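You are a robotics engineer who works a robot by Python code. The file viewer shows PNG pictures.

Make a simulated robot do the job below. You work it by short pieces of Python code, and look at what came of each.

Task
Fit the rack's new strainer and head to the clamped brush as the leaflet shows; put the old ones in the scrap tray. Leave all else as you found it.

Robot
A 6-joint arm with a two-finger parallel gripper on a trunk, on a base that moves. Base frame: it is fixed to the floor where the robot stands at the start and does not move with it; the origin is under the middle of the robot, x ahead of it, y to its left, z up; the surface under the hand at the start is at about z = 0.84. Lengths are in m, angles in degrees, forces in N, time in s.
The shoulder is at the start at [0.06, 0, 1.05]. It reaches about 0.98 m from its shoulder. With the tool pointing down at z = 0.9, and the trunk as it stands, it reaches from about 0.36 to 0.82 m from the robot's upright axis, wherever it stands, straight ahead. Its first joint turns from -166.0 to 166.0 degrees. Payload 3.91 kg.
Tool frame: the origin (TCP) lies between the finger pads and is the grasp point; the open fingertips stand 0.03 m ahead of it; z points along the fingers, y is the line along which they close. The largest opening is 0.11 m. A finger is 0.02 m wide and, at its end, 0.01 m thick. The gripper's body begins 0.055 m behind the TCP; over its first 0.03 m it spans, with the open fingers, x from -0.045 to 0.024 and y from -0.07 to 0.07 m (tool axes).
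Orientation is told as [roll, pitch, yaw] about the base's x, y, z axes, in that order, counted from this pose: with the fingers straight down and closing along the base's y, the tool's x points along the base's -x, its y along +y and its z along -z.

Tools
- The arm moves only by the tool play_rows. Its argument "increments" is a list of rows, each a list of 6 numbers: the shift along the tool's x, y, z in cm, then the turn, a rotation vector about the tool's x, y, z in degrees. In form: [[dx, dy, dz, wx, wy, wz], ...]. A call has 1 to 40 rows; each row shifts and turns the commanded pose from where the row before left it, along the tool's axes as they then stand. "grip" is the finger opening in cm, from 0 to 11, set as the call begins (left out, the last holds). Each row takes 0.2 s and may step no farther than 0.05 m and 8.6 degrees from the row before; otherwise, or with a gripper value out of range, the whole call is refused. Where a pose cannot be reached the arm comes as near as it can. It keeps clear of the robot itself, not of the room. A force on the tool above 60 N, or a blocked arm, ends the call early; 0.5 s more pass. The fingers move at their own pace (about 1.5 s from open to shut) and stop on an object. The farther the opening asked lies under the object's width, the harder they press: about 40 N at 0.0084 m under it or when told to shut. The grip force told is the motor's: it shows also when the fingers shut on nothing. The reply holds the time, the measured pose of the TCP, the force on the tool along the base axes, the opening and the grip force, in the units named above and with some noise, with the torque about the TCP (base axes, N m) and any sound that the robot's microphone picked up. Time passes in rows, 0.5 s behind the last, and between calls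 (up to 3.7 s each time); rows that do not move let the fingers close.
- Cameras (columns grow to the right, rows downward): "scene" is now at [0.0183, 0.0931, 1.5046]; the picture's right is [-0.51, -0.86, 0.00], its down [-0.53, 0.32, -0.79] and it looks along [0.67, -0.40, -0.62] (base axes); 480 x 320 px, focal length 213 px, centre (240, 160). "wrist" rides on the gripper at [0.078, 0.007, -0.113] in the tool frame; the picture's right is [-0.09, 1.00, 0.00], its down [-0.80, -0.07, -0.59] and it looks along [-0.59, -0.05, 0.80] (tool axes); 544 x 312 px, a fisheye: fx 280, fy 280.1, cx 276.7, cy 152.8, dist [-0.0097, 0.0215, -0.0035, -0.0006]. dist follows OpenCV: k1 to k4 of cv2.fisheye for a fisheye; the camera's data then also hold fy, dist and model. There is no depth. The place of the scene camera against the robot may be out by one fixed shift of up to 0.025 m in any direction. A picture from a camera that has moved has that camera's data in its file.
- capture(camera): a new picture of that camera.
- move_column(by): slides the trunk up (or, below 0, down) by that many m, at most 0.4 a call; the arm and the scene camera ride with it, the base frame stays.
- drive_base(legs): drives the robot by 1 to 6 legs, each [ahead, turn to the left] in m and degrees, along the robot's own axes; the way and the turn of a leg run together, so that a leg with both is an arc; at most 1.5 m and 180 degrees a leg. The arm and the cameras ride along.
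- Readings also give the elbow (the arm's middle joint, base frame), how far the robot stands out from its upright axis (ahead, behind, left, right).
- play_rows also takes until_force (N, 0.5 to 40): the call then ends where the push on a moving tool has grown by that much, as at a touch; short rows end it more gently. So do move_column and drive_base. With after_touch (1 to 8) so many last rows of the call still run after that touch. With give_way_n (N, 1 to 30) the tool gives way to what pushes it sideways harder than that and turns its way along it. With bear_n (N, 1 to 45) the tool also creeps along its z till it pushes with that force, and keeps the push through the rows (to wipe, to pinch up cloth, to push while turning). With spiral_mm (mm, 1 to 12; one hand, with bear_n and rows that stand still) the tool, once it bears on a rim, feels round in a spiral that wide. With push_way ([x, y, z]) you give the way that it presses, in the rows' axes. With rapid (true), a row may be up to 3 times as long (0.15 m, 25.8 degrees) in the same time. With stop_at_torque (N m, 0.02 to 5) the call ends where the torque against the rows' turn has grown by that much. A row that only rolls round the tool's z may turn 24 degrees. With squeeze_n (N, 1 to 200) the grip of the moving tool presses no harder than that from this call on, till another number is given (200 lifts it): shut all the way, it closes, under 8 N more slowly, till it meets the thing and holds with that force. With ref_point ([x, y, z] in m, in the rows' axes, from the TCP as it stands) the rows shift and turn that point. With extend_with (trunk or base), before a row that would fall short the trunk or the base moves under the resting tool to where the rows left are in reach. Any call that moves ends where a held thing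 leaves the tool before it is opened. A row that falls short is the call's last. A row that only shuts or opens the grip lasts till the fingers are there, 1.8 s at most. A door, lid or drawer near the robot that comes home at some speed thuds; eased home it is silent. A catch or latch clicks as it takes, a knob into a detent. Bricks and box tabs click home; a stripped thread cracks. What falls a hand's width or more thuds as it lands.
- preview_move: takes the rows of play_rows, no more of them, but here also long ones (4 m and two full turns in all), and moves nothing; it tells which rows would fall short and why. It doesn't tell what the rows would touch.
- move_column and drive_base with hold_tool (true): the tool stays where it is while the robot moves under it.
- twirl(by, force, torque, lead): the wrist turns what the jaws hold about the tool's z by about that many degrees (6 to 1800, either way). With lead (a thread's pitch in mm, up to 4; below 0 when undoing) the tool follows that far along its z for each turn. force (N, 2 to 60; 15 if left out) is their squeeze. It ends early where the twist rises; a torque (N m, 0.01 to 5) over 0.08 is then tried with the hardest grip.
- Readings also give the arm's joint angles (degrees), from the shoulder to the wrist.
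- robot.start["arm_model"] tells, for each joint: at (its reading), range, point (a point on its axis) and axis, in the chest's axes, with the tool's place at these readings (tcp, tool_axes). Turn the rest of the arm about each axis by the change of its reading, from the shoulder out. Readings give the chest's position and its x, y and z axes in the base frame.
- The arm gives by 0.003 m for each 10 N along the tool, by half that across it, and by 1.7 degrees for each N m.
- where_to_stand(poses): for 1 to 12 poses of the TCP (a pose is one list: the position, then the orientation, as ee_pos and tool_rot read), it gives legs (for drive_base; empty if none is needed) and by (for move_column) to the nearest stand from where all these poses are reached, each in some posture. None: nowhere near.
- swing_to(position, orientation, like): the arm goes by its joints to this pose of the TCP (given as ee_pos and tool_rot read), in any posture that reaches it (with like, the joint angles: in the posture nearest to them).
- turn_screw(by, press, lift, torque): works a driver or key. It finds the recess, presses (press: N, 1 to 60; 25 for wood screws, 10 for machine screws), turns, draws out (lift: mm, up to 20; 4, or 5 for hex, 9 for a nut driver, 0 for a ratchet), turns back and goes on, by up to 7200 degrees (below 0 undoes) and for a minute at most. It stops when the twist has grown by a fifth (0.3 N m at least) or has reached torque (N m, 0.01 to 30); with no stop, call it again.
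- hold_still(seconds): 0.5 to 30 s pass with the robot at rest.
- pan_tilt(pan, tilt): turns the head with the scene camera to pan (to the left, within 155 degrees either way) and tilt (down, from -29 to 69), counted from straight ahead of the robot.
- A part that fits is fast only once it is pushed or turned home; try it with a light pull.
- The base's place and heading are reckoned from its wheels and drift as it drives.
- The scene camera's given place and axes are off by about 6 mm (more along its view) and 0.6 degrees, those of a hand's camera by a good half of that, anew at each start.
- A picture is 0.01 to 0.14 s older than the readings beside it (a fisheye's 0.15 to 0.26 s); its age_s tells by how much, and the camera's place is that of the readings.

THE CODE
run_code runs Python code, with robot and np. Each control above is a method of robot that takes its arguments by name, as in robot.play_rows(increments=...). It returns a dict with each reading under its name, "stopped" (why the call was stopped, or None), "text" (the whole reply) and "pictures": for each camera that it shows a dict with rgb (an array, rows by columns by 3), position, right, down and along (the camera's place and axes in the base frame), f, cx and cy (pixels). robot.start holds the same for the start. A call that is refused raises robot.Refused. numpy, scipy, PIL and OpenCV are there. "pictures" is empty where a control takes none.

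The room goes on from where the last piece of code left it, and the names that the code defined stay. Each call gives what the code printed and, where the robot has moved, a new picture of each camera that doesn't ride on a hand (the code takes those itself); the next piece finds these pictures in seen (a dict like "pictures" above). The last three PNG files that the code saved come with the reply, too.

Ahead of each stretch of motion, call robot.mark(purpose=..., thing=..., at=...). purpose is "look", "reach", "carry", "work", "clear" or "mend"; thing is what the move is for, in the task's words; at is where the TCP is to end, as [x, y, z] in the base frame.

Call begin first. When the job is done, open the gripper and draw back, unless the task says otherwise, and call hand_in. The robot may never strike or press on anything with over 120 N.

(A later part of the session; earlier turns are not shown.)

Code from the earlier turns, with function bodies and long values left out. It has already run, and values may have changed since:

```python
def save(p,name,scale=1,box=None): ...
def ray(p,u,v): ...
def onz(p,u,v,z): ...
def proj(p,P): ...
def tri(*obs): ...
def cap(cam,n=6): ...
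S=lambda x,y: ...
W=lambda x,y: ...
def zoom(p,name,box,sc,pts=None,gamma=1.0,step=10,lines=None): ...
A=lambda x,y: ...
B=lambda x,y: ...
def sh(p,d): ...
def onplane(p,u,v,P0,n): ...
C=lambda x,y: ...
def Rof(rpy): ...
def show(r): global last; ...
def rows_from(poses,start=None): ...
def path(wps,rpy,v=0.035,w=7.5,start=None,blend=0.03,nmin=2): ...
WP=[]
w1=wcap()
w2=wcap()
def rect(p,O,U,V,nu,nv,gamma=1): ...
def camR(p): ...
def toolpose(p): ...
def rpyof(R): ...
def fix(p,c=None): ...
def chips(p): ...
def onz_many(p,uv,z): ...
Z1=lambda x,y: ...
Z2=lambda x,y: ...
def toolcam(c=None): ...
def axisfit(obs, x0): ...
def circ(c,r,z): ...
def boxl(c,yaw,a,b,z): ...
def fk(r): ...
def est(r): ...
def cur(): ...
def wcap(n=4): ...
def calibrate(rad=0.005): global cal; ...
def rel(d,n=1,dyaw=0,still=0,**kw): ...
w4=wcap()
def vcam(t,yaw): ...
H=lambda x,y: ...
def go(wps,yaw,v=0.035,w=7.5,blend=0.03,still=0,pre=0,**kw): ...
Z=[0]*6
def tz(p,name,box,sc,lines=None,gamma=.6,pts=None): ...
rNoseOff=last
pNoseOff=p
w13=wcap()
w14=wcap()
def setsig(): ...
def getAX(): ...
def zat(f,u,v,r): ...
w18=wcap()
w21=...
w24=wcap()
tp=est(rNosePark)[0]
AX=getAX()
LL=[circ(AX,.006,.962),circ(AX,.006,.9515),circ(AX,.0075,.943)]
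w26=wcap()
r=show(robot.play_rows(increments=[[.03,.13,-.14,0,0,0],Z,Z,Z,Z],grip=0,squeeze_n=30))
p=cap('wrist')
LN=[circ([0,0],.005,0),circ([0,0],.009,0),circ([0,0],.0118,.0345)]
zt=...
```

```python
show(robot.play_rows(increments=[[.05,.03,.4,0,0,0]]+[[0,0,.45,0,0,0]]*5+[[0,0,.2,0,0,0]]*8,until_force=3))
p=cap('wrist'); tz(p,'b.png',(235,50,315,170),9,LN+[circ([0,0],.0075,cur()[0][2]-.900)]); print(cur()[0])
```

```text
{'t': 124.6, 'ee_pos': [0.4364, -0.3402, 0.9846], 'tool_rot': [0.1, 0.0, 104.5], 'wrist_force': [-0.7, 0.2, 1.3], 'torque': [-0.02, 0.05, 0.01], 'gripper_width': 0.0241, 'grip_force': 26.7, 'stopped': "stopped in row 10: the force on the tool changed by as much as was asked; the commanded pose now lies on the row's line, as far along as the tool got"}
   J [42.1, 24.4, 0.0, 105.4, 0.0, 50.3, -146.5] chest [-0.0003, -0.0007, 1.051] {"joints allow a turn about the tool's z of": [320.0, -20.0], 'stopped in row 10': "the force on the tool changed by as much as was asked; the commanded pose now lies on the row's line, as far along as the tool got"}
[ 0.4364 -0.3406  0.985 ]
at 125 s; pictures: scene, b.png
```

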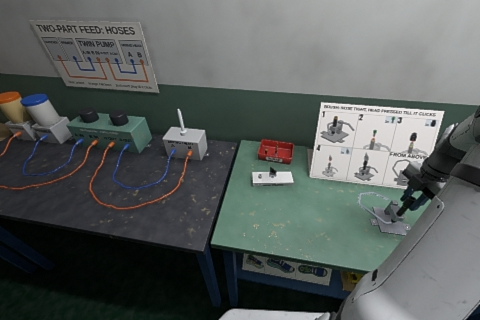

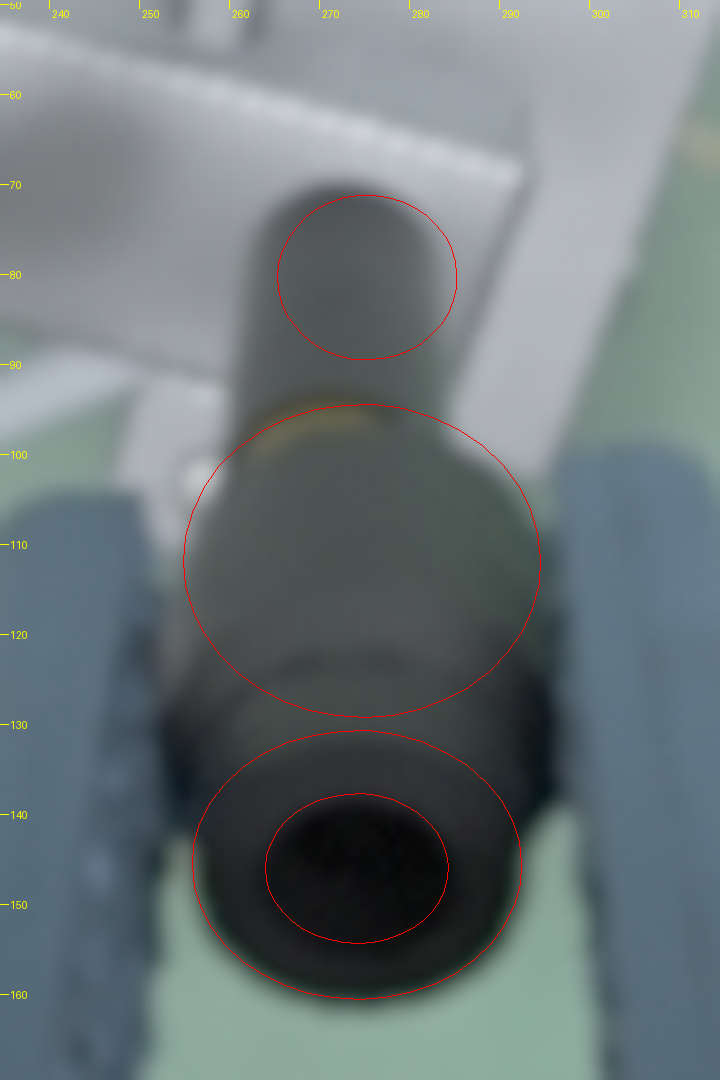

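```python
LB=[circ([0,0],.0075,.085)]
tz(pNoseOff,'a.png',(245,55,305,115),14,LN+LB); tz(p,'b.png',(245,55,305,115),14,LN+LB); print(est(rNoseOff)[0])
```

```text
[ 0.4391 -0.3404  0.9858]
at 125 s; pictures: a.png, b.png
```

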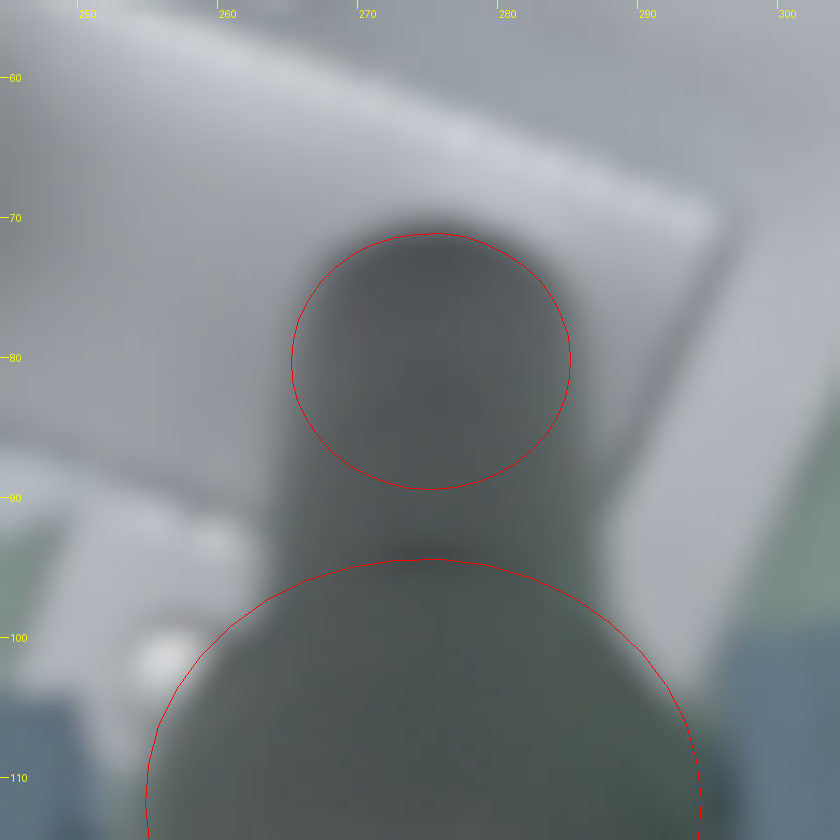

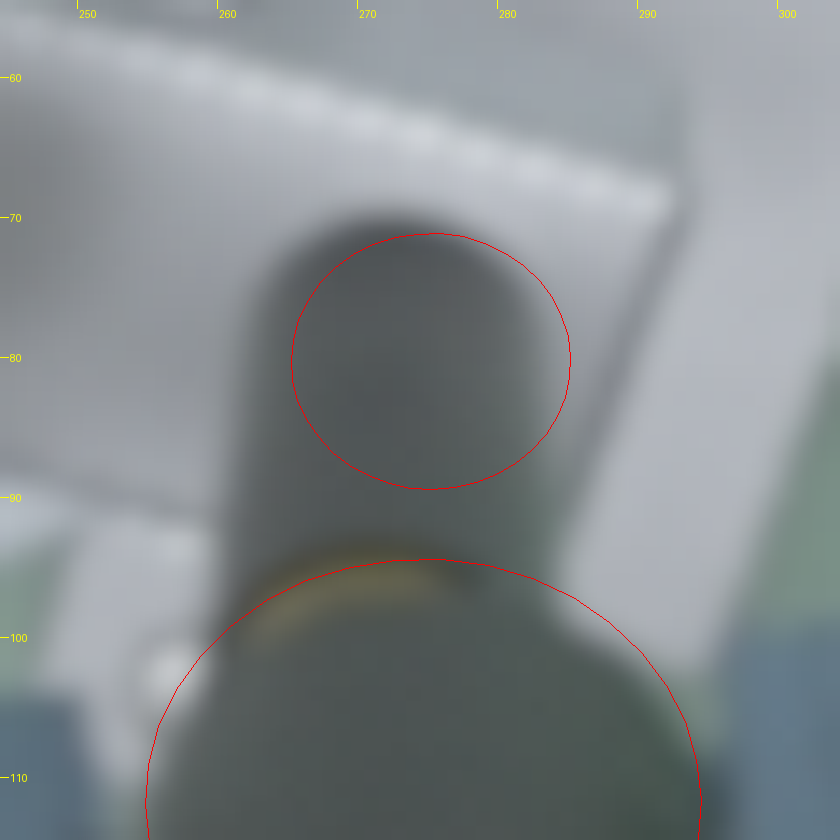

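```python
show(robot.play_rows(increments=[[.04,-.1,-.04,0,0,0],[.05,-.12,0,0,0,0],Z,Z]))
p=cap('wrist'); tz(p,'b.png',(245,55,305,115),14,LN+LB); print(cur()[0])
```

```text
{'t': 125.5, 'ee_pos': [0.4391, -0.3392, 0.9859], 'tool_rot': [0.2, 0.0, 105.0], 'wrist_force': [0.6, -0.5, 0.1], 'torque': [-0.02, 0.03, -0.01], 'gripper_width': 0.0241, 'grip_force': 26.1, 'stopped': None}
   J [41.8, 24.6, 0.0, 105.0, 0.0, 50.5, -146.8] chest [-0.0002, -0.0007, 1.051] {'mean force': [-0.85, -0.18, 0.2], "joints allow a turn about the tool's z of": [320.0, -20.0]}
[ 0.4394 -0.3398  0.9858]
at 126 s; pictures: scene, b.png
```

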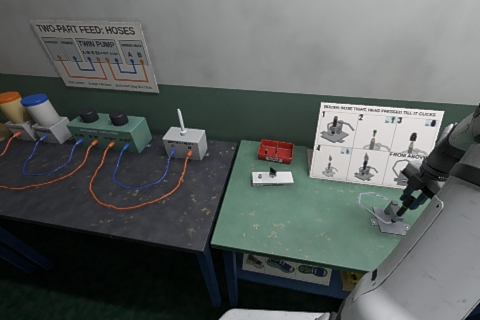

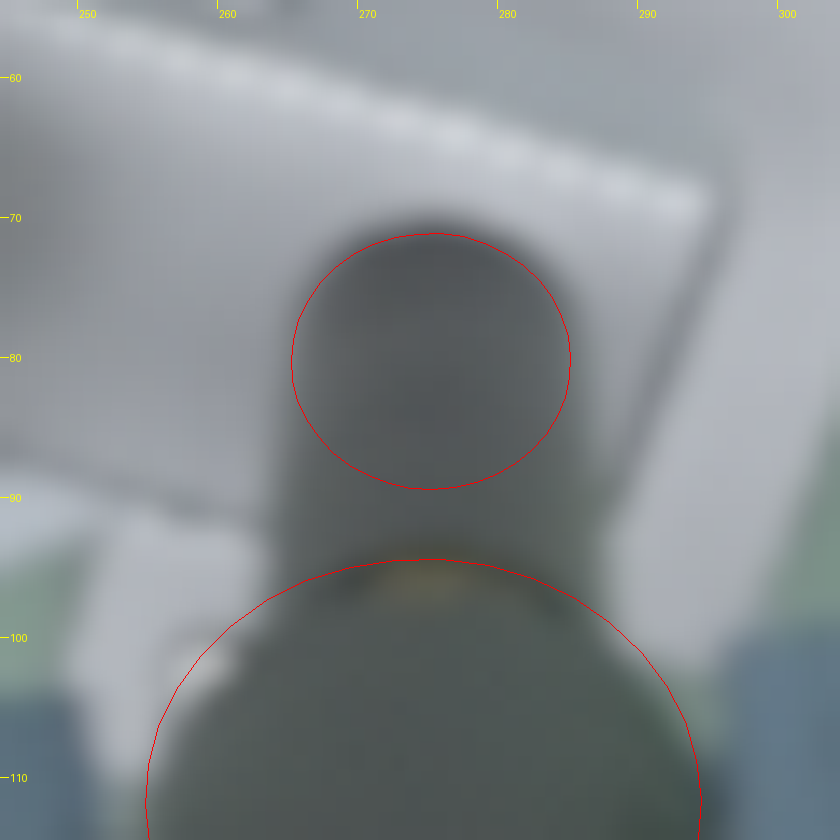

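```python
show(robot.play_rows(increments=[[.04,.01,.05,0,0,0]]+[[0,0,.12,0,0,0]]*7,until_force=3))
p=cap('wrist'); tz(p,'b.png',(235,50,315,170),9,LN+[circ([0,0],.0075,cur()[0][2]-.899)]); print(cur()[0])
```

```text
{'t': 126.6, 'ee_pos': [0.4401, -0.3403, 0.9855], 'tool_rot': [0.2, 0.0, 105.0], 'wrist_force': [0.4, 0.7, 0.8], 'torque': [-0.01, 0.02, 0.02], 'gripper_width': 0.0241, 'grip_force': 26.3, 'stopped': "stopped in row 3: the force on the tool changed by as much as was asked; the commanded pose now lies on the row's line, as far along as the tool got"}
   J [41.9, 24.7, 0.0, 104.8, 0.0, 50.6, -146.8] chest [-0.0002, -0.0007, 1.051] {"joints allow a turn about the tool's z of": [320.0, -20.0], 'stopped in row 3': "the force on the tool changed by as much as was asked; the commanded pose now lies on the row's line, as far along as the tool got"}
[ 0.44   -0.341   0.9857]
at 127 s; pictures: scene, b.png
```

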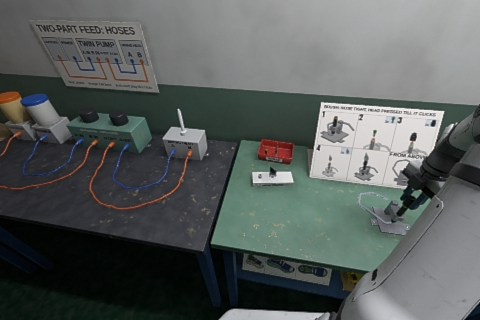

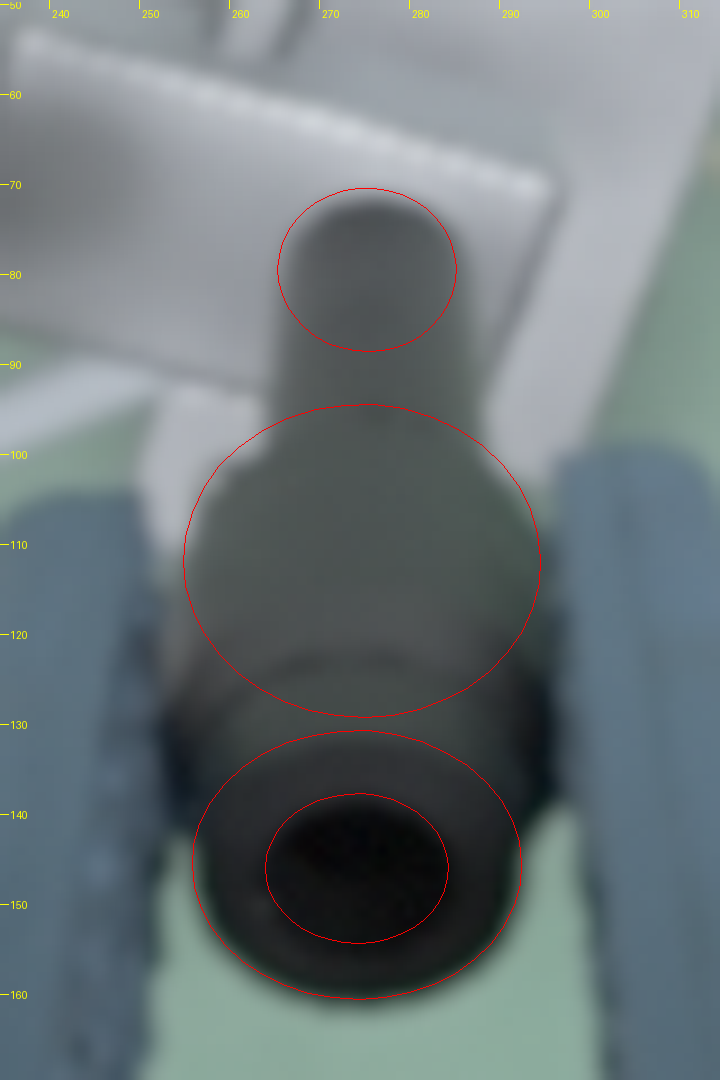

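```python
robot.mark(purpose='work',thing='nose',at=[0.439,-0.340,0.976])
r=show(robot.play_rows(increments=[[0,0,0,0,0,6]]+[[0,0,0,0,0,12]]*12,bear_n=5,stop_at_torque=0.2)); print(cur()[0])
p=cap('wrist'); tz(p,'b.png',(235,50,315,170),9,LN+[circ([0,0],.0075,cur()[0][2]-.899)])
```

```text
{'t': 129.7, 'ee_pos': [0.4383, -0.3408, 0.9807], 'tool_rot': [0.1, 0.0, -45.6], 'wrist_force': [-4.3, 2.7, 5.1], 'torque': [0.01, -0.02, -0.01], 'gripper_width': 0.0241, 'grip_force': 26.2, 'stopped': None}
   J [42.0, 25.1, 0.0, 105.4, 0.1, 49.6, 3.5] chest [-0.0008, -0.0003, 1.0511] {"joints allow a turn about the tool's z of": [170.0, -170.0]}
[ 0.4381 -0.3409  0.98  ]
at 130 s; pictures: scene, b.png
```

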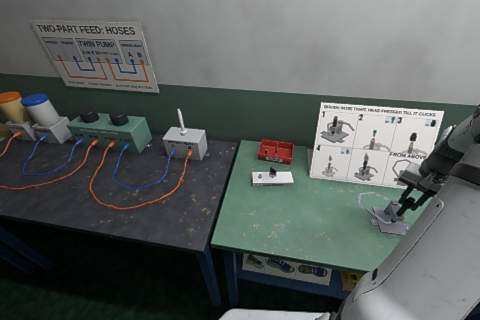

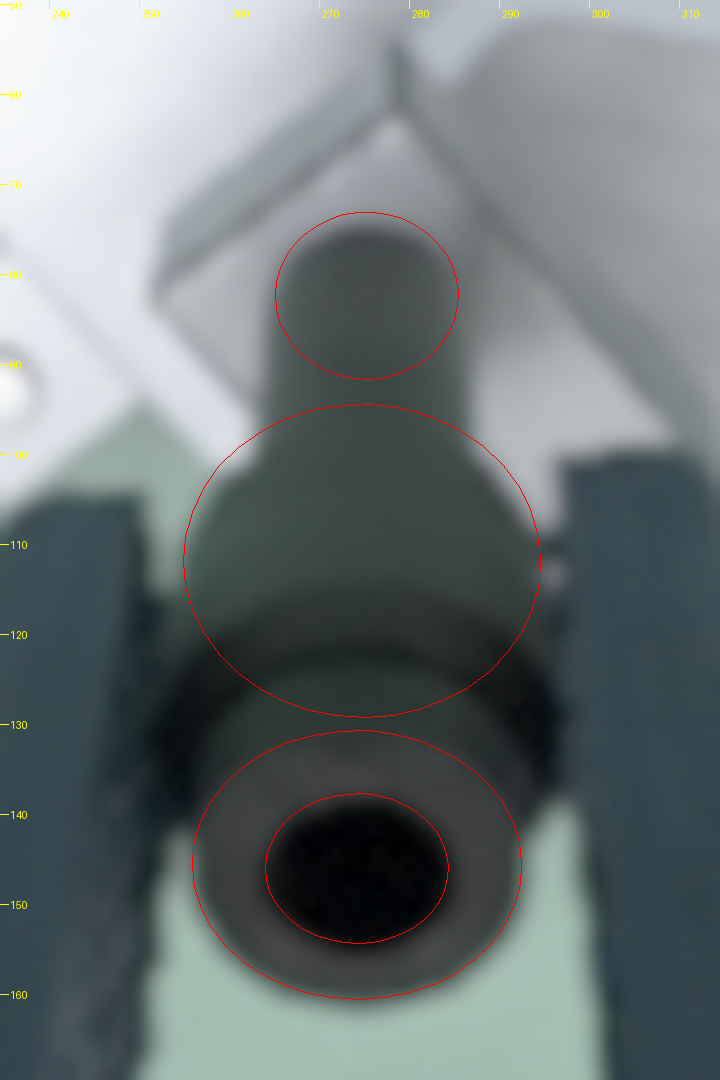

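```python
r=show(robot.twirl(by=1440,force=20,torque=0.4,lead=1.5)); print(r['text']); print(cur()[0])
w28=wcap(); setsig(); zt=w28['tcp'][2]-AX[2]
tz(w28,'b.png',(235,50,315,170),9,[circ([0,0],.005,zt),circ([0,0],.009,zt),circ([0,0],.0075,cur()[0][2]-.899)])
```

```text
{'t': 178.6, 'ee_pos': [0.4398, -0.3397, 0.9753], 'tool_rot': [-0.1, -0.1, -67.3], 'wrist_force': [0.0, -0.4, -0.6], 'torque': [0.02, 0.0, 0.01], 'gripper_width': 0.0379, 'grip_force': 0.1, 'stopped': 'the twist at the wrist rose to the torque asked for'}
   J [41.9, 25.4, 0.0, 105.7, -0.1, 48.8, 25.5] chest [-0.0002, -0.0007, 1.051] {'mean force': [-0.1, 0.03, 0.19], 'fingers rolled': 981.0, 'strokes': 9}
t: 178.6
ee_pos: [0.4398, -0.3397, 0.9753]
tool_rot: [-0.1, -0.1, -67.3]
wrist_force: [0.0, -0.4, -0.6]
mean force: [-0.1, 0.03, 0.19]
torque: [0.02, 0.0, 0.01]
gripper_width: 0.0379
grip_force: 0.1
joint angles: [41.9, 25.4, 0.0, 105.7, -0.1, 48.8, 25.5]
elbow: [0.2119, -0.1368, 1.3968]
trunk travel left (down, up): [-0.475, 0.135]
robot x, y, heading: [0.0022, -0.0, -0.1]
stands out: [0.5, 0.26, 0.263, 0.399]
chest position: [-0.0002, -0.0007, 1.051]
chest axes: [[1.0, 0.0, -0.0001], [0.0, 1.0, 0.0], [0.0001, 0.0, 1.0]]
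head pan, tilt: [3.1, 42.0]
fingers rolled: 981.0
strokes: 9
stopped: the twist at the wrist rose to the torque asked for
[ 0.4393 -0.3405  0.9751]
pic 28 [ 0.4393 -0.3404  0.9751] [ -0.0583  -0.1116 -67.3205] cam [ 0.439  -0.3397  0.9754] fk [ 0.4389 -0.3413  0.9765]
at 179 s; pictures: scene, b.png
```

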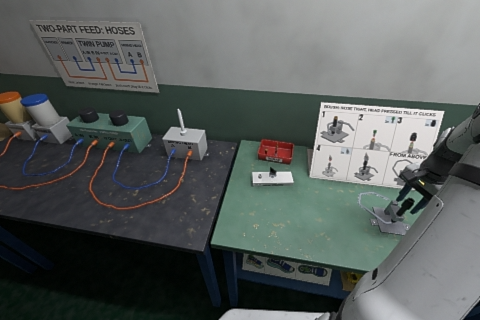

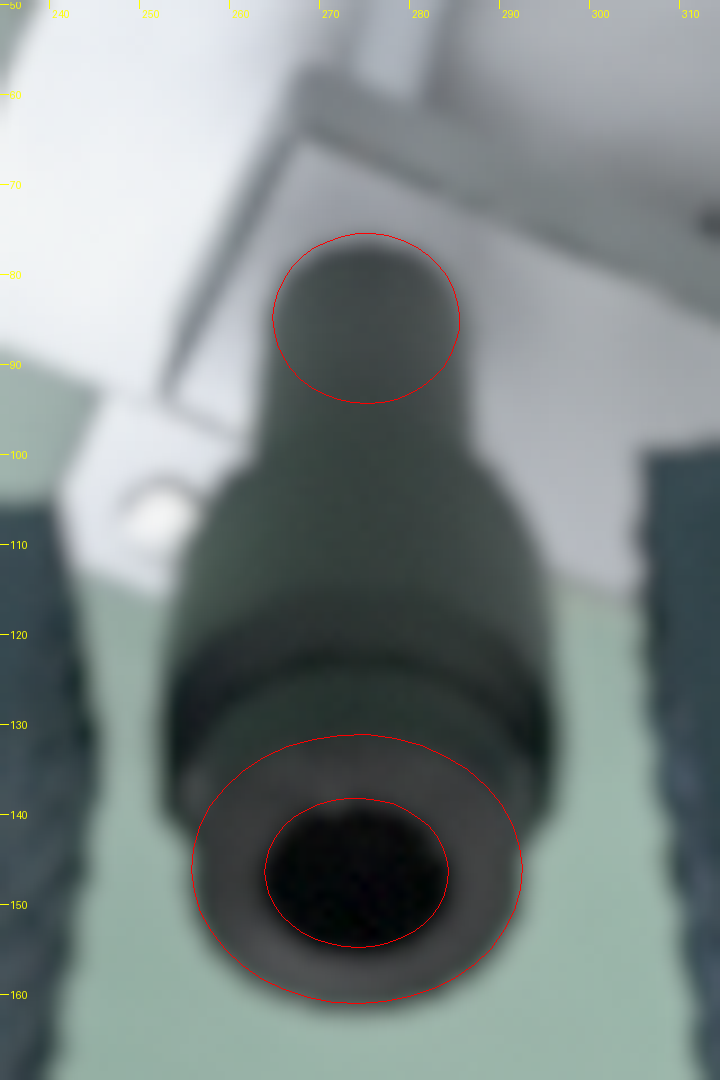

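```python
f6,f7,f8,f19=[fix(WP[i]) for i in(6,7,8,19)]
tipN,e=tri((f6,330.7,154),(f7,332.7,6.3),(f8,356,66),(f19,228,76.3)); print(tipN,e)
lowN,e=tri((f7,287,4.3),(f8,315.3,70.3),(f19,205.3,22.7)); print(lowN,e)
tipO,e=tri((fix(w1),254.8,155.5),(fix(w2),273.8,126.5)); print(tipO,e,w4['tcp'])
print('rack',tri((f6,369.5,151.3),(f7,*H(785,65)),(f8,*H(830,85)),(f19,262.5,132.7)),tri((f7,*H(424,76)),(f8,*H(528,232))))
HC=(tipN+lowN)/2; print(HC,np.degrees(np.arctan2(*(tipN-lowN)[1::-1])))
robot.mark(purpose='clear',thing='nose',at=[0.439,-0.340,1.025])
t=cur()[0]
rows=path([[t[0],t[1],1.035],[HC[0],HC[1],0.99],[HC[0],HC[1],0.962]],[0,0,-86],v=.042,start=cur(),blend=.022)
robot.mark(purpose='reach',thing='new head',at=[float(HC[0]),float(HC[1]),0.899])
show(robot.play_rows(increments=rows+[Z,Z],grip=3.4))
w29=wcap(); setsig()
LH=[boxl(HC,4,.005,.0138,.865),circ(HC,.007,.865)]
zoom(fix(w29),'a.png',(235,40,315,140),10,gamma=.7,lines=LH,pts=[tipN,lowN])
```

```text
[0.6275 0.0588 0.9192] [0.00022897449623604553, 0.0006281318282167071, 0.00046276662756786744, 0.00025389144999558866]
[0.6304 0.0309 0.8901] [0.0004809479037053526, 0.00036834862770354675, 0.0003515940017211032]
[ 0.4412 -0.3265  1.0329] [0.0004904623669098621, 0.0004904623669097372] [ 0.4391 -0.3401  1.0137]
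rack (array([0.6525, 0.1261, 0.8613]), [0.000303971358172914, 0.000578020330533875, 0.000130775119494614, 0.0003746809153286588]) (array([ 0.6601, -0.0321,  0.8657]), [0.00011235362013478165, 0.0001123536201347865])
[0.6289 0.0448 0.9047] 95.86830936400453
{'t': 182.0, 'ee_pos': [0.6291, 0.046, 0.9625], 'tool_rot': [0.1, 0.1, -86.1], 'wrist_force': [0.4, -0.3, -0.3], 'torque': [0.01, 0.02, 0.01], 'gripper_width': 0.0336, 'grip_force': 0.0, 'stopped': None}
   J [-4.6, 33.7, 0.0, 93.3, 0.1, 53.0, 90.6] chest [-0.0002, -0.0007, 1.051] {'mean force': [0.26, 0.0, 0.19], "joints allow a turn about the tool's z of": [80.0, -260.0]}
pic 29 [0.629  0.0458 0.9633] [  0.0362   0.0858 -86.0761] cam [0.628  0.0463 0.9639] fk [0.6294 0.0454 0.9655]
at 182 s; pictures: scene, a.png
```

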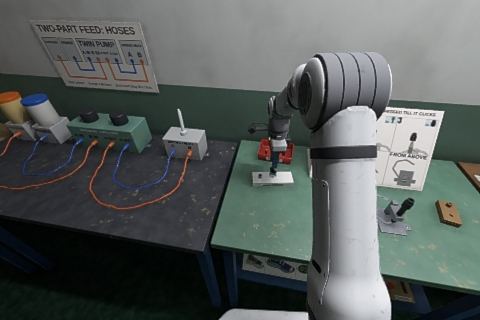

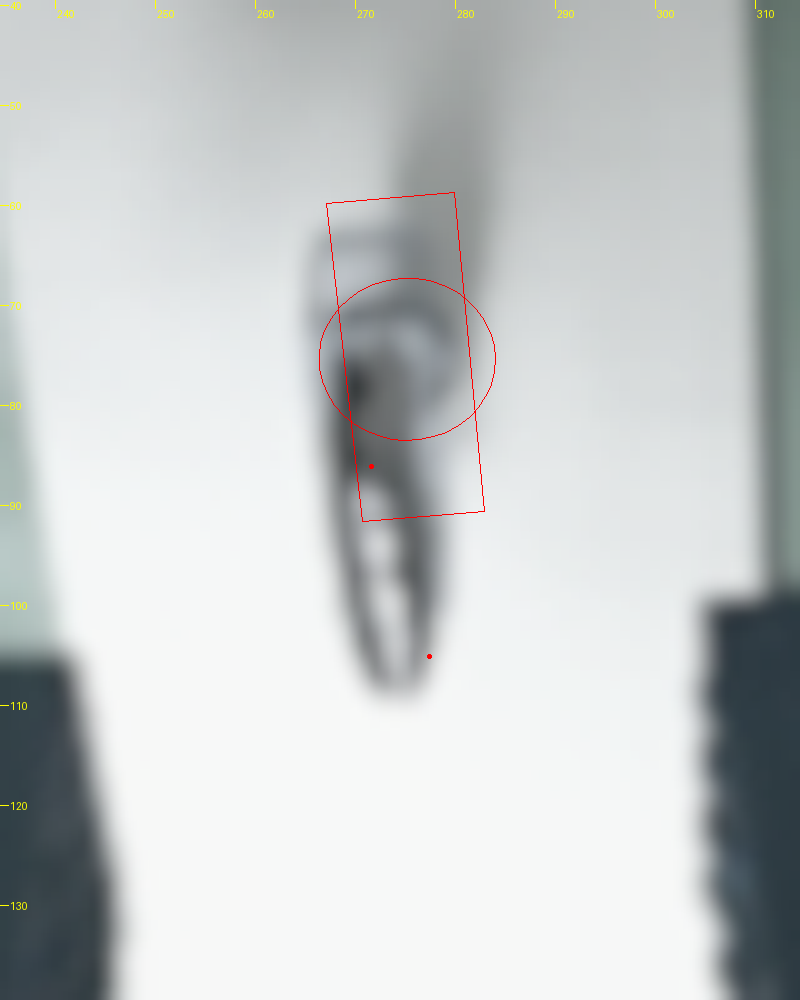

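```python
calibrate(); AX=getAX()
f6,f7,f8,f19,f29=[fix(WP[i]) for i in(6,7,8,19,29)]
print(w29['tcp'],rpyof(w29['R']),len(chips(w29)))
tipN,e=tri((f6,330.7,154),(f7,332.7,6.3),(f8,356,66),(f19,228,76.3),(f29,271,87)); print(tipN,e)
lowN,e=tri((f7,287,4.3),(f8,315.3,70.3),(f19,205.3,22.7),(f29,274.3,109.3)); print(lowN,e)
HC=(tipN+lowN)/2; print(HC,np.degrees(np.arctan2(*(tipN-lowN)[1::-1])))
for i,uv in((10,(271.7,146.7)),(11,(274.7,147.7)),(28,(274.2,147.3))): print('nose top',zat(fix(WP[i]),*uv,0))
LH=[boxl(HC,3.3,.005,.0138,.867),circ(HC,.007,.861),boxl(HC,3.3,.005,.0138,.877)]
zoom(f29,'a.png',(245,50,305,120),12,gamma=1.2,lines=LH,pts=[tipN,lowN]); zoom(f19,'b.png',(195,0,260,85),12,gamma=1.2,lines=LH,pts=[tipN,lowN]); zoom(f8,'c.png',(300,30,365,80),14,gamma=.9,lines=LH,pts=[tipN,lowN])
```

```text
n 527 cal mm/mrad [  0.81   1.29   1.92   4.18  -7.18   2.05 838.29  -0.07   0.77  -0.38] sd [0.24 0.14 0.99 0.58 0.73 0.87 1.02 0.09 0.12 0.95] med px 0.08834064548308262 max off [1.4057 1.7491 8.5542 3.4513 1.2935 7.8018]
hole [ 0.4389 -0.3405  0.9756] axis [ 0.4389 -0.34    0.0117]
[0.6291 0.0461 0.9638] [  0.0076   0.0545 -86.0543] 25
[0.6272 0.0586 0.9198] [0.00037579544136143617, 0.0006748062963110474, 0.000437081898017531, 0.00021963694075350108, 0.00019139610306312372]
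[0.6286 0.0308 0.8961] [0.0013248074030237714, 0.0003514998500823556, 0.00046171709288459926, 0.000560067364841547]
[0.6279 0.0447 0.9079] 92.82372944913448
nose top 0.9762640319516019
nose top 0.9759565800735795
nose top 0.9761153747249813
at 182 s; pictures: a.png, b.png, c.png
```

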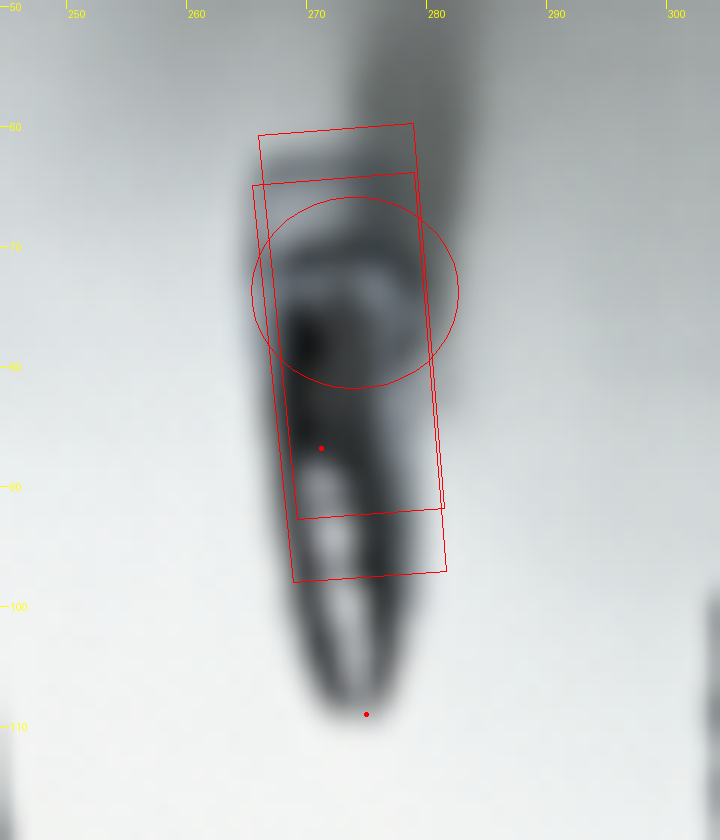

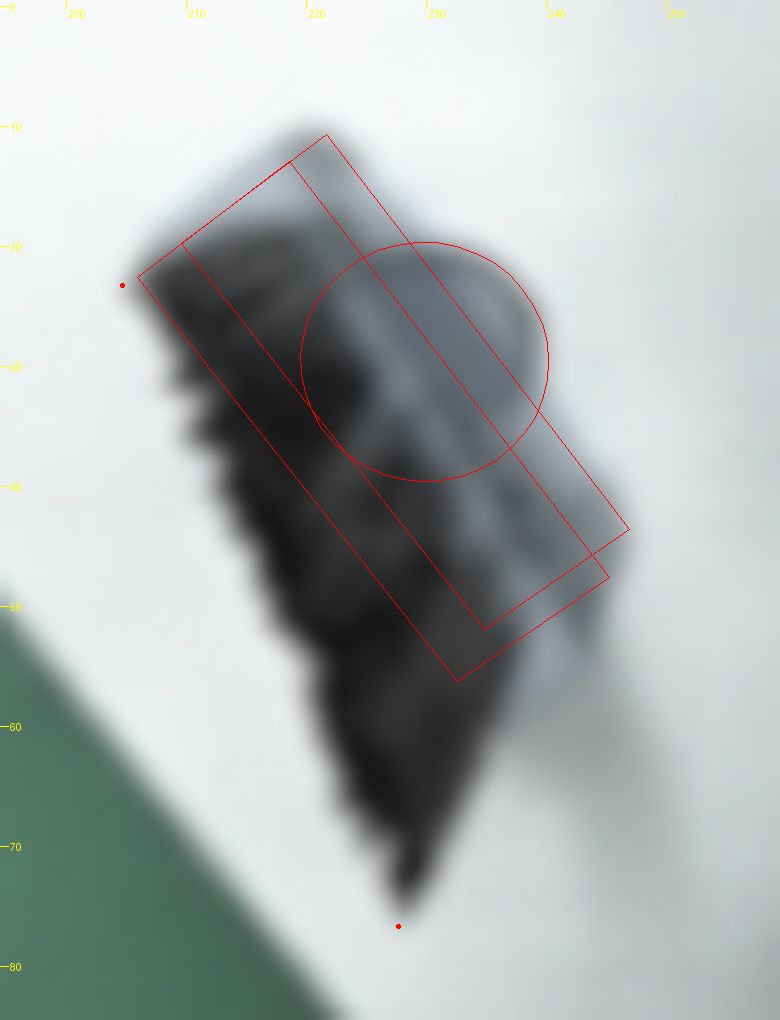

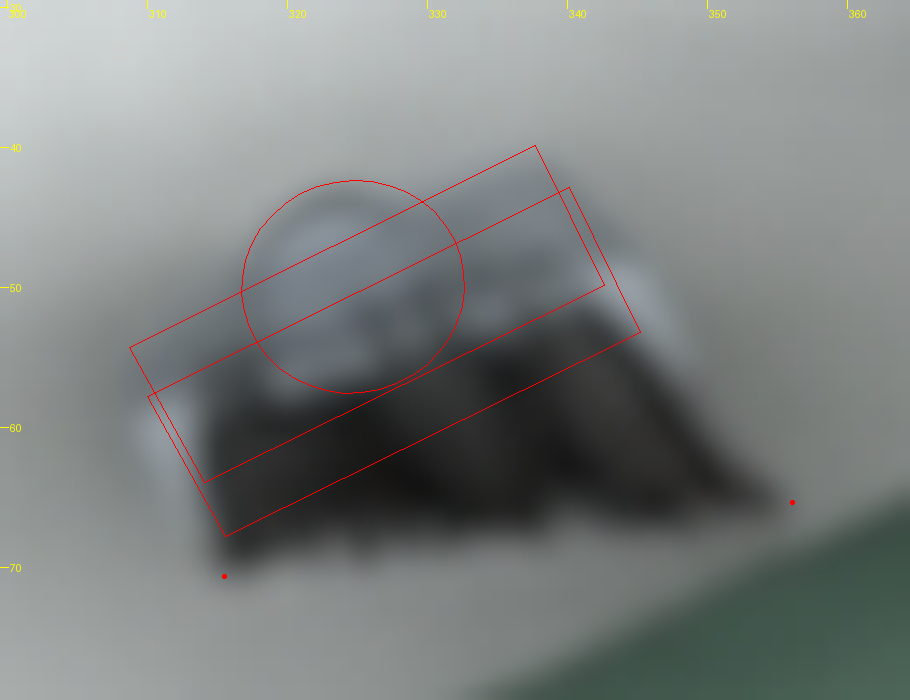

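```python
HC=np.array([0.6281,0.0442])
go([[HC[0],HC[1],0.935],[HC[0],HC[1],0.8995]],-86.8,v=.02,still=2,grip=2.0)
w30=wcap(); setsig(); calibrate()
print(w30['tcp'],rpyof(w30['R']),w30['R'].T@(np.r_[HC,.87]-w30['tcp']))
LH=[boxl(HC,3.2,.005,.0138,.868),boxl(HC,3.2,.005,.0138,.888)]
zoom(fix(w30),'a.png',(240,75,310,175),10,gamma=1,lines=LH,pts=[tipN,lowN])
```

```text
{'t': 183.5, 'ee_pos': [0.6287, 0.0425, 0.898], 'tool_rot': [-0.2, 0.0, -86.6], 'wrist_force': [-0.2, 1.3, -0.2], 'torque': [0.01, 0.03, 0.0], 'gripper_width': 0.0196, 'grip_force': 0.1, 'stopped': None}
   J [-4.2, 38.9, 0.0, 96.0, 0.2, 45.2, 90.7] chest [-0.0001, -0.0007, 1.051] {'mean force': [-0.02, 0.47, -0.11], "joints allow a turn about the tool's z of": [80.0, -260.0]}
pic 30 [0.6278 0.042  0.8976] [ -0.1444   0.0821 -86.6247] cam [0.6272 0.0418 0.8963] fk [0.6271 0.0415 0.8993]
n 556 cal mm/mrad [  0.89   1.32   1.89   4.37  -7.4    2.18 838.47  -0.07   0.79  -0.37] sd [0.23 0.14 0.99 0.55 0.7  0.84 1.01 0.09 0.12 0.95] med px 0.088392768672378 max off [1.4447 1.7256 8.5731 3.302  1.2784 7.7173]
[0.6274 0.0427 0.8974] [ -0.1568   0.086  -86.5726] [0.0014 0.0009 0.0274]
at 184 s; pictures: scene, a.png
```

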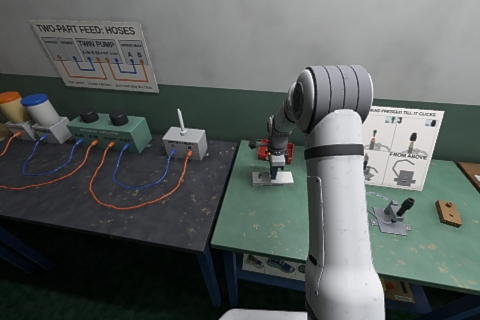

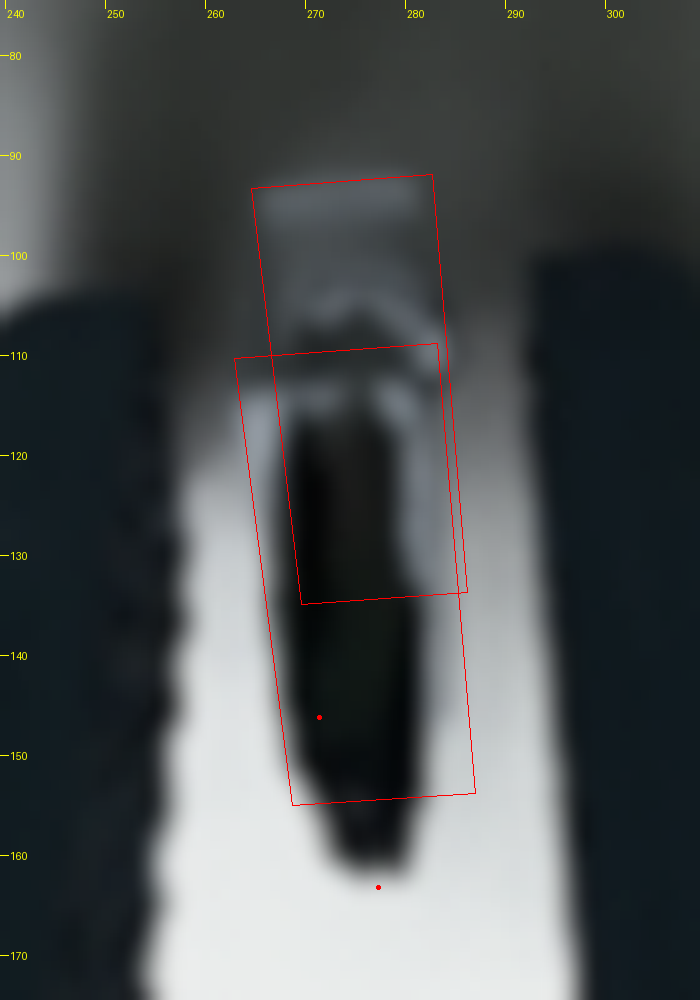

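```python
F=lambda i:fix(WP[i])
print('new tall bottom mid',tri((F(29),272,62.6),(F(30),273.3,92.4)))
print('new tall bottom corner',tri((F(8),337,40.7),(F(19),246.8,43),(F(30),265,93),(F(29),265.8,63)))
print('new short bottom corner',tri((F(8),308.5,55.3),(F(19),221.3,9.3)))
print('new tall top',tri((F(29),272.3,71.5),(F(30),273,113),(F(8),346.5,52),(F(19),238.5,57)))
print('old short bottom mid',tri((F(2),271.5,59.7),(F(3),275.3,90.2),(F(4),272.3,91)))
print('old short bottom corner',tri((F(2),277.7,59.2),(F(3),283.6,89.7),(F(0),279.3,164.2),(F(1),237.7,100.3)))
print(axisfit([(F(8),317,50),(F(19),239.6,27),(F(8),329.7,45.5),(F(6),303.5,117),(F(6),314.3,114.5)],[.628,.044,.0065]))
zoom(F(8),'c.png',(300,30,365,80),14,gamma=.9); zoom(F(19),'b.png',(195,0,260,85),12,gamma=1.6)
```

```text
new tall bottom mid (array([0.6267, 0.0533, 0.8574]), [7.979099475583639e-05, 7.979099475574798e-05])
new tall bottom corner (array([0.6222, 0.0573, 0.8677]), [0.00016509173180692408, 0.0004392160633260676, 0.0005722362493094979, 0.0006760529199027473])
new short bottom corner (array([0.6218, 0.0299, 0.8747]), [0.000357599918976508, 0.00035759991897645516])
new tall top (array([0.6267, 0.0582, 0.8908]), [0.0009356600463371474, 0.000810422088872555, 0.0005392334149364036, 0.0013410790167908723])
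old short bottom mid (array([ 0.4363, -0.3572,  0.986 ]), [1.819927704637659e-05, 0.00016847426382358063, 0.0001795436467372899])
old short bottom corner (array([ 0.4323, -0.3545,  0.9819]), [0.0008193399831141299, 0.00039077889580930005, 0.0009446992496033418, 0.00026432119820273534])
(array([0.6279, 0.0443, 0.0057]), array([ 0.1986, -0.944 ,  0.4353, -0.1982,  0.5083]))
at 184 s; pictures: c.png, b.png
```

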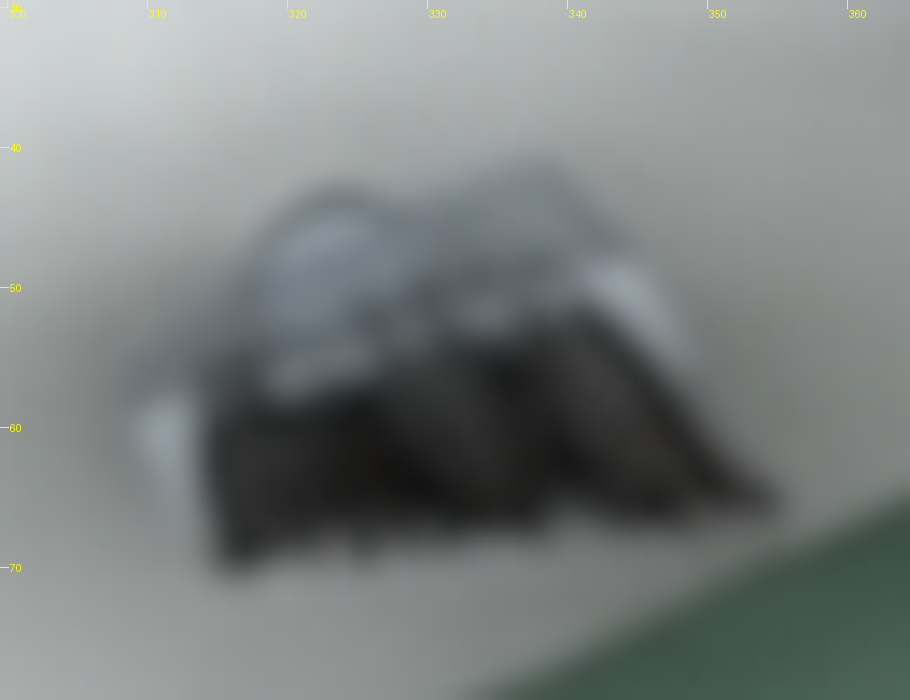

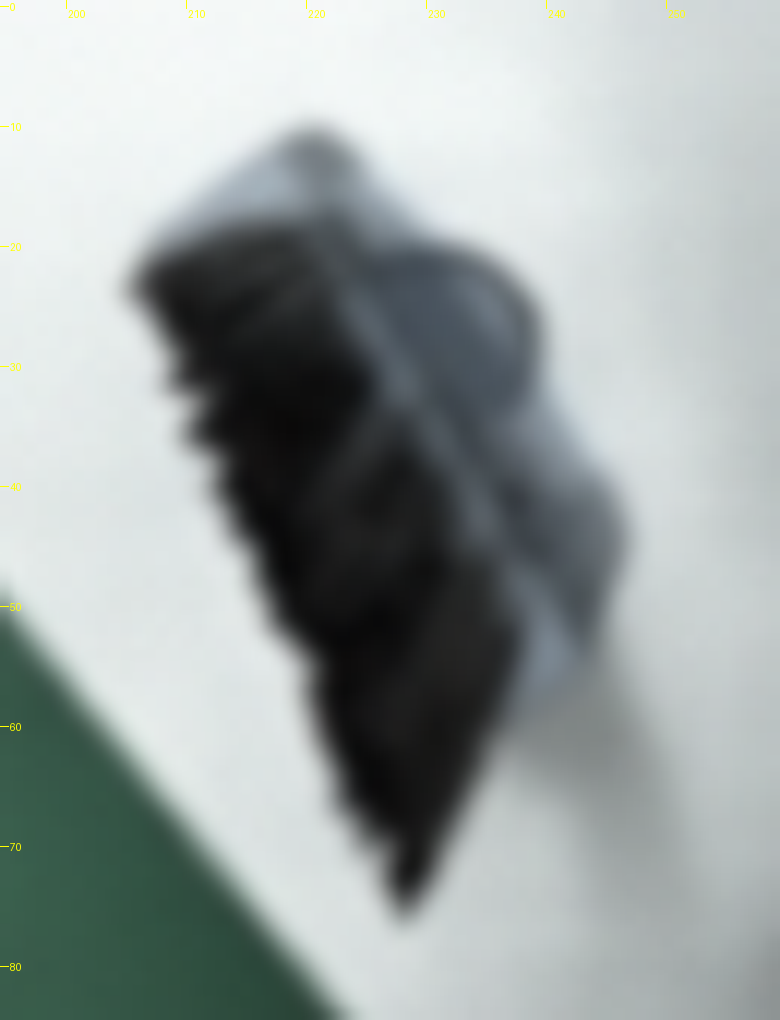

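```python
r=show(robot.play_rows(increments=[[.08,.01,-.17,0,0,0],Z,Z,Z,Z],grip=0,squeeze_n=200))
w31=wcap(); setsig(); tz(w31,'b.png',(240,75,310,175),10,None,gamma=.7)
if 0.0065<r['gripper_width']<0.012 and np.linalg.norm(r['mean force'])<6:
    robot.mark(purpose='carry',thing='new head',at=[0.439,-0.340,1.03])
    rel([0,0,.04],9,still=2,until_force=8)
    w32=wcap(); setsig(); tz(w32,'a.png',(240,55,310,145),10,None,gamma=.9)
```

```text
{'t': 184.6, 'ee_pos': [0.6277, 0.0427, 0.8993], 'tool_rot': [-0.2, 0.0, -86.6], 'wrist_force': [-0.2, -0.1, -0.1], 'torque': [-0.04, -0.01, -0.02], 'gripper_width': 0.0077, 'grip_force': 40.2, 'stopped': None}
   J [-4.3, 38.8, 0.0, 95.9, 0.2, 45.4, 90.8] chest [-0.0001, -0.0007, 1.051] {'mean force': [0.46, -0.06, 0.02], "joints allow a turn about the tool's z of": [80.0, -260.0]}
pic 31 [0.6274 0.0426 0.8993] [ -0.1445   0.0823 -86.6244] cam [0.6269 0.0429 0.8997] fk [0.6274 0.0425 0.9008]
{'t': 187.0, 'ee_pos': [0.6248, 0.0437, 0.9395], 'tool_rot': [-0.2, 0.0, -86.6], 'wrist_force': [0.2, -0.2, -0.3], 'torque': [-0.01, -0.02, 0.0], 'gripper_width': 0.0077, 'grip_force': 39.7, 'stopped': None}
   J [-4.4, 35.1, 0.0, 95.1, 0.1, 49.9, 91.0] chest [-0.0, -0.0007, 1.051] {'mean force': [-0.44, -0.04, 0.23], "joints allow a turn about the tool's z of": [80.0, -260.0]}
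pic 32 [0.6252 0.0437 0.9398] [ -0.1441   0.0426 -86.6387] cam [0.6252 0.0454 0.9398] fk [0.6257 0.0431 0.9417]
at 187 s; pictures: scene, b.png, a.png
```

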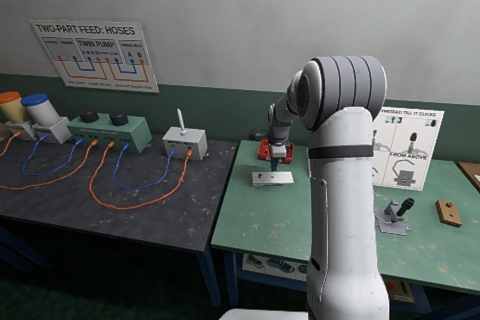

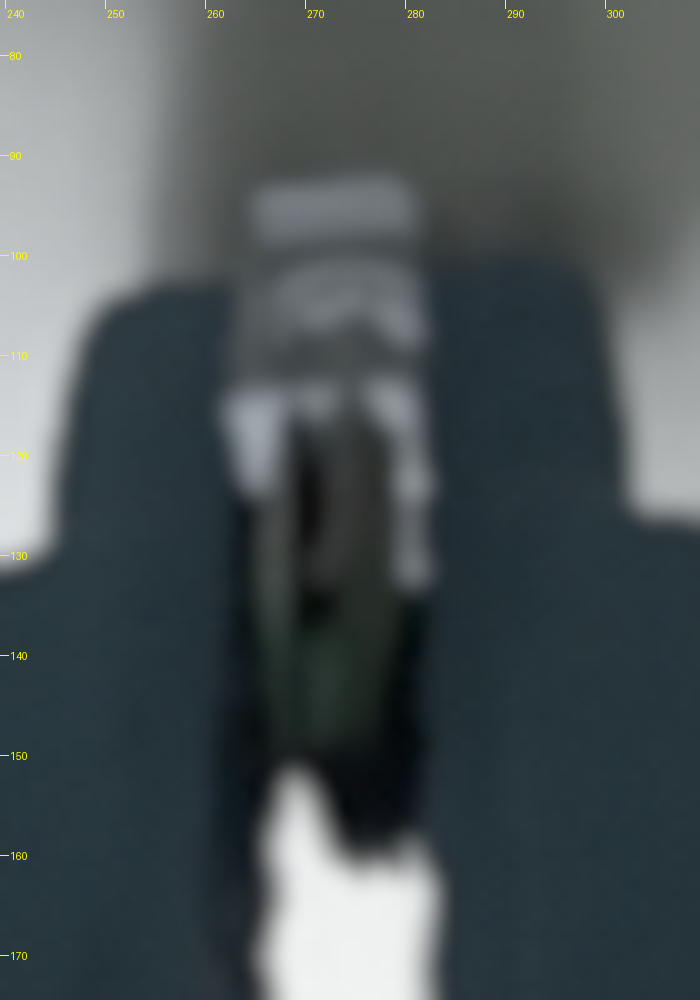

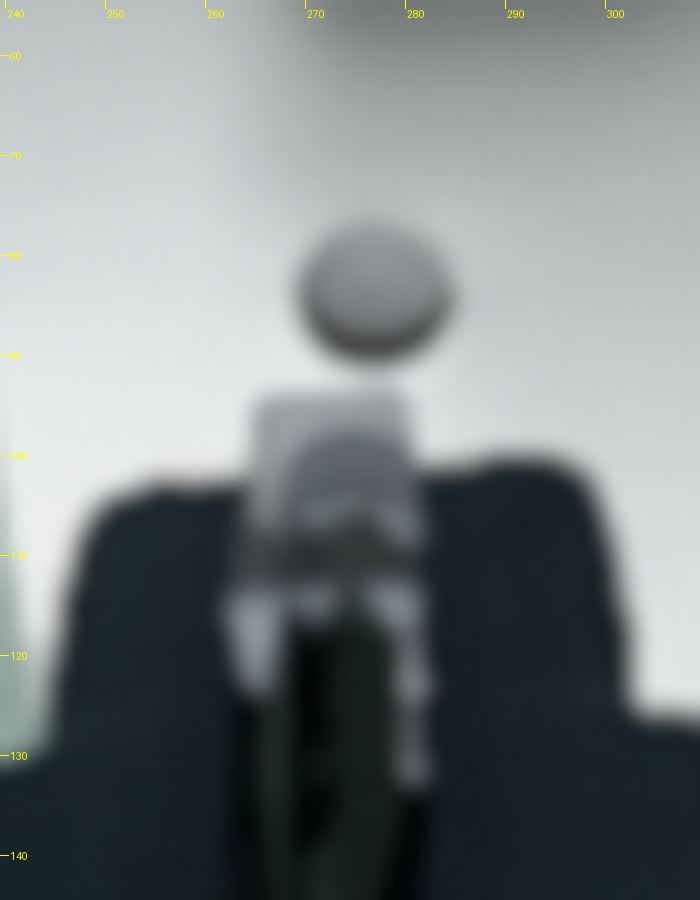

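```python
go([[0.61,0.02,1.0],[0.47,-0.28,1.062],[0.4389,-0.3403,1.058],[0.4389,-0.3403,1.04]],-97.7,v=.042,blend=.035,still=2)
w33=wcap(); setsig(); calibrate(); AX=getAX()
hr=onz(F(32),277,83.7,0.861); print('rack hole',hr,'in hand',w31['R'].T@(hr-w31['tcp']),w31['tcp'])
print('nose hole in hand',w33['R'].T@(AX-w33['tcp']),w33['tcp'])
eL=tri((F(0),*B(748,307)),(F(1),*Z1(581,270)),(F(9),*H(623,22)))[0];eR=tri((F(0),*B(121,277)),(F(1),*Z1(350,82)),(F(9),249,78.5))[0]; print('ears az',np.degrees(np.arctan2(*(eL-eR)[1::-1])))
zt=w33['tcp'][2]-.976
tz(w33,'a.png',(240,45,310,125),12,[circ([0,0],.005,zt),circ([0,0],.009,zt),circ([0,0],.0075,w33['tcp'][2]-.899)],gamma=.6)
```

```text
{'t': 190.2, 'ee_pos': [0.4415, -0.3392, 1.038], 'tool_rot': [0.1, 0.0, -97.7], 'wrist_force': [0.0, 0.0, 0.0], 'torque': [0.0, 0.02, 0.04], 'gripper_width': 0.0077, 'grip_force': 39.5, 'stopped': None}
   J [41.8, 20.8, 0.0, 101.6, 0.1, 57.6, 55.8] chest [-0.0003, -0.0006, 1.051] {'mean force': [-0.43, 0.09, -0.23], "joints allow a turn about the tool's z of": [110.0, -220.0]}
pic 33 [ 0.4405 -0.3397  1.0383] [  0.0646   0.042  -97.6721] cam [ 0.4393 -0.3396  1.0383] fk [ 0.4399 -0.3402  1.0403]
n 626 cal mm/mrad [  0.93   1.3    1.86   4.39  -7.49   1.85 838.62  -0.06   0.8   -0.36] sd [0.22 0.13 0.98 0.52 0.66 0.8  1.   0.09 0.11 0.94] med px 0.08701725020233653 max off [1.3717 1.75   8.6366 3.4448 1.6097 7.7317]
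hole [ 0.4389 -0.3405  0.9757] axis [ 0.4389 -0.34    0.0117]
rack hole [0.6272 0.044  0.861 ] in hand [ 0.0006 -0.0005  0.0383] [0.6278 0.0433 0.8993]
nose hole in hand [-0.0001 -0.0013  0.0628] [ 0.4401 -0.3404  1.0385]
ears az 81.6785349481496
at 190 s; pictures: scene, a.png
```

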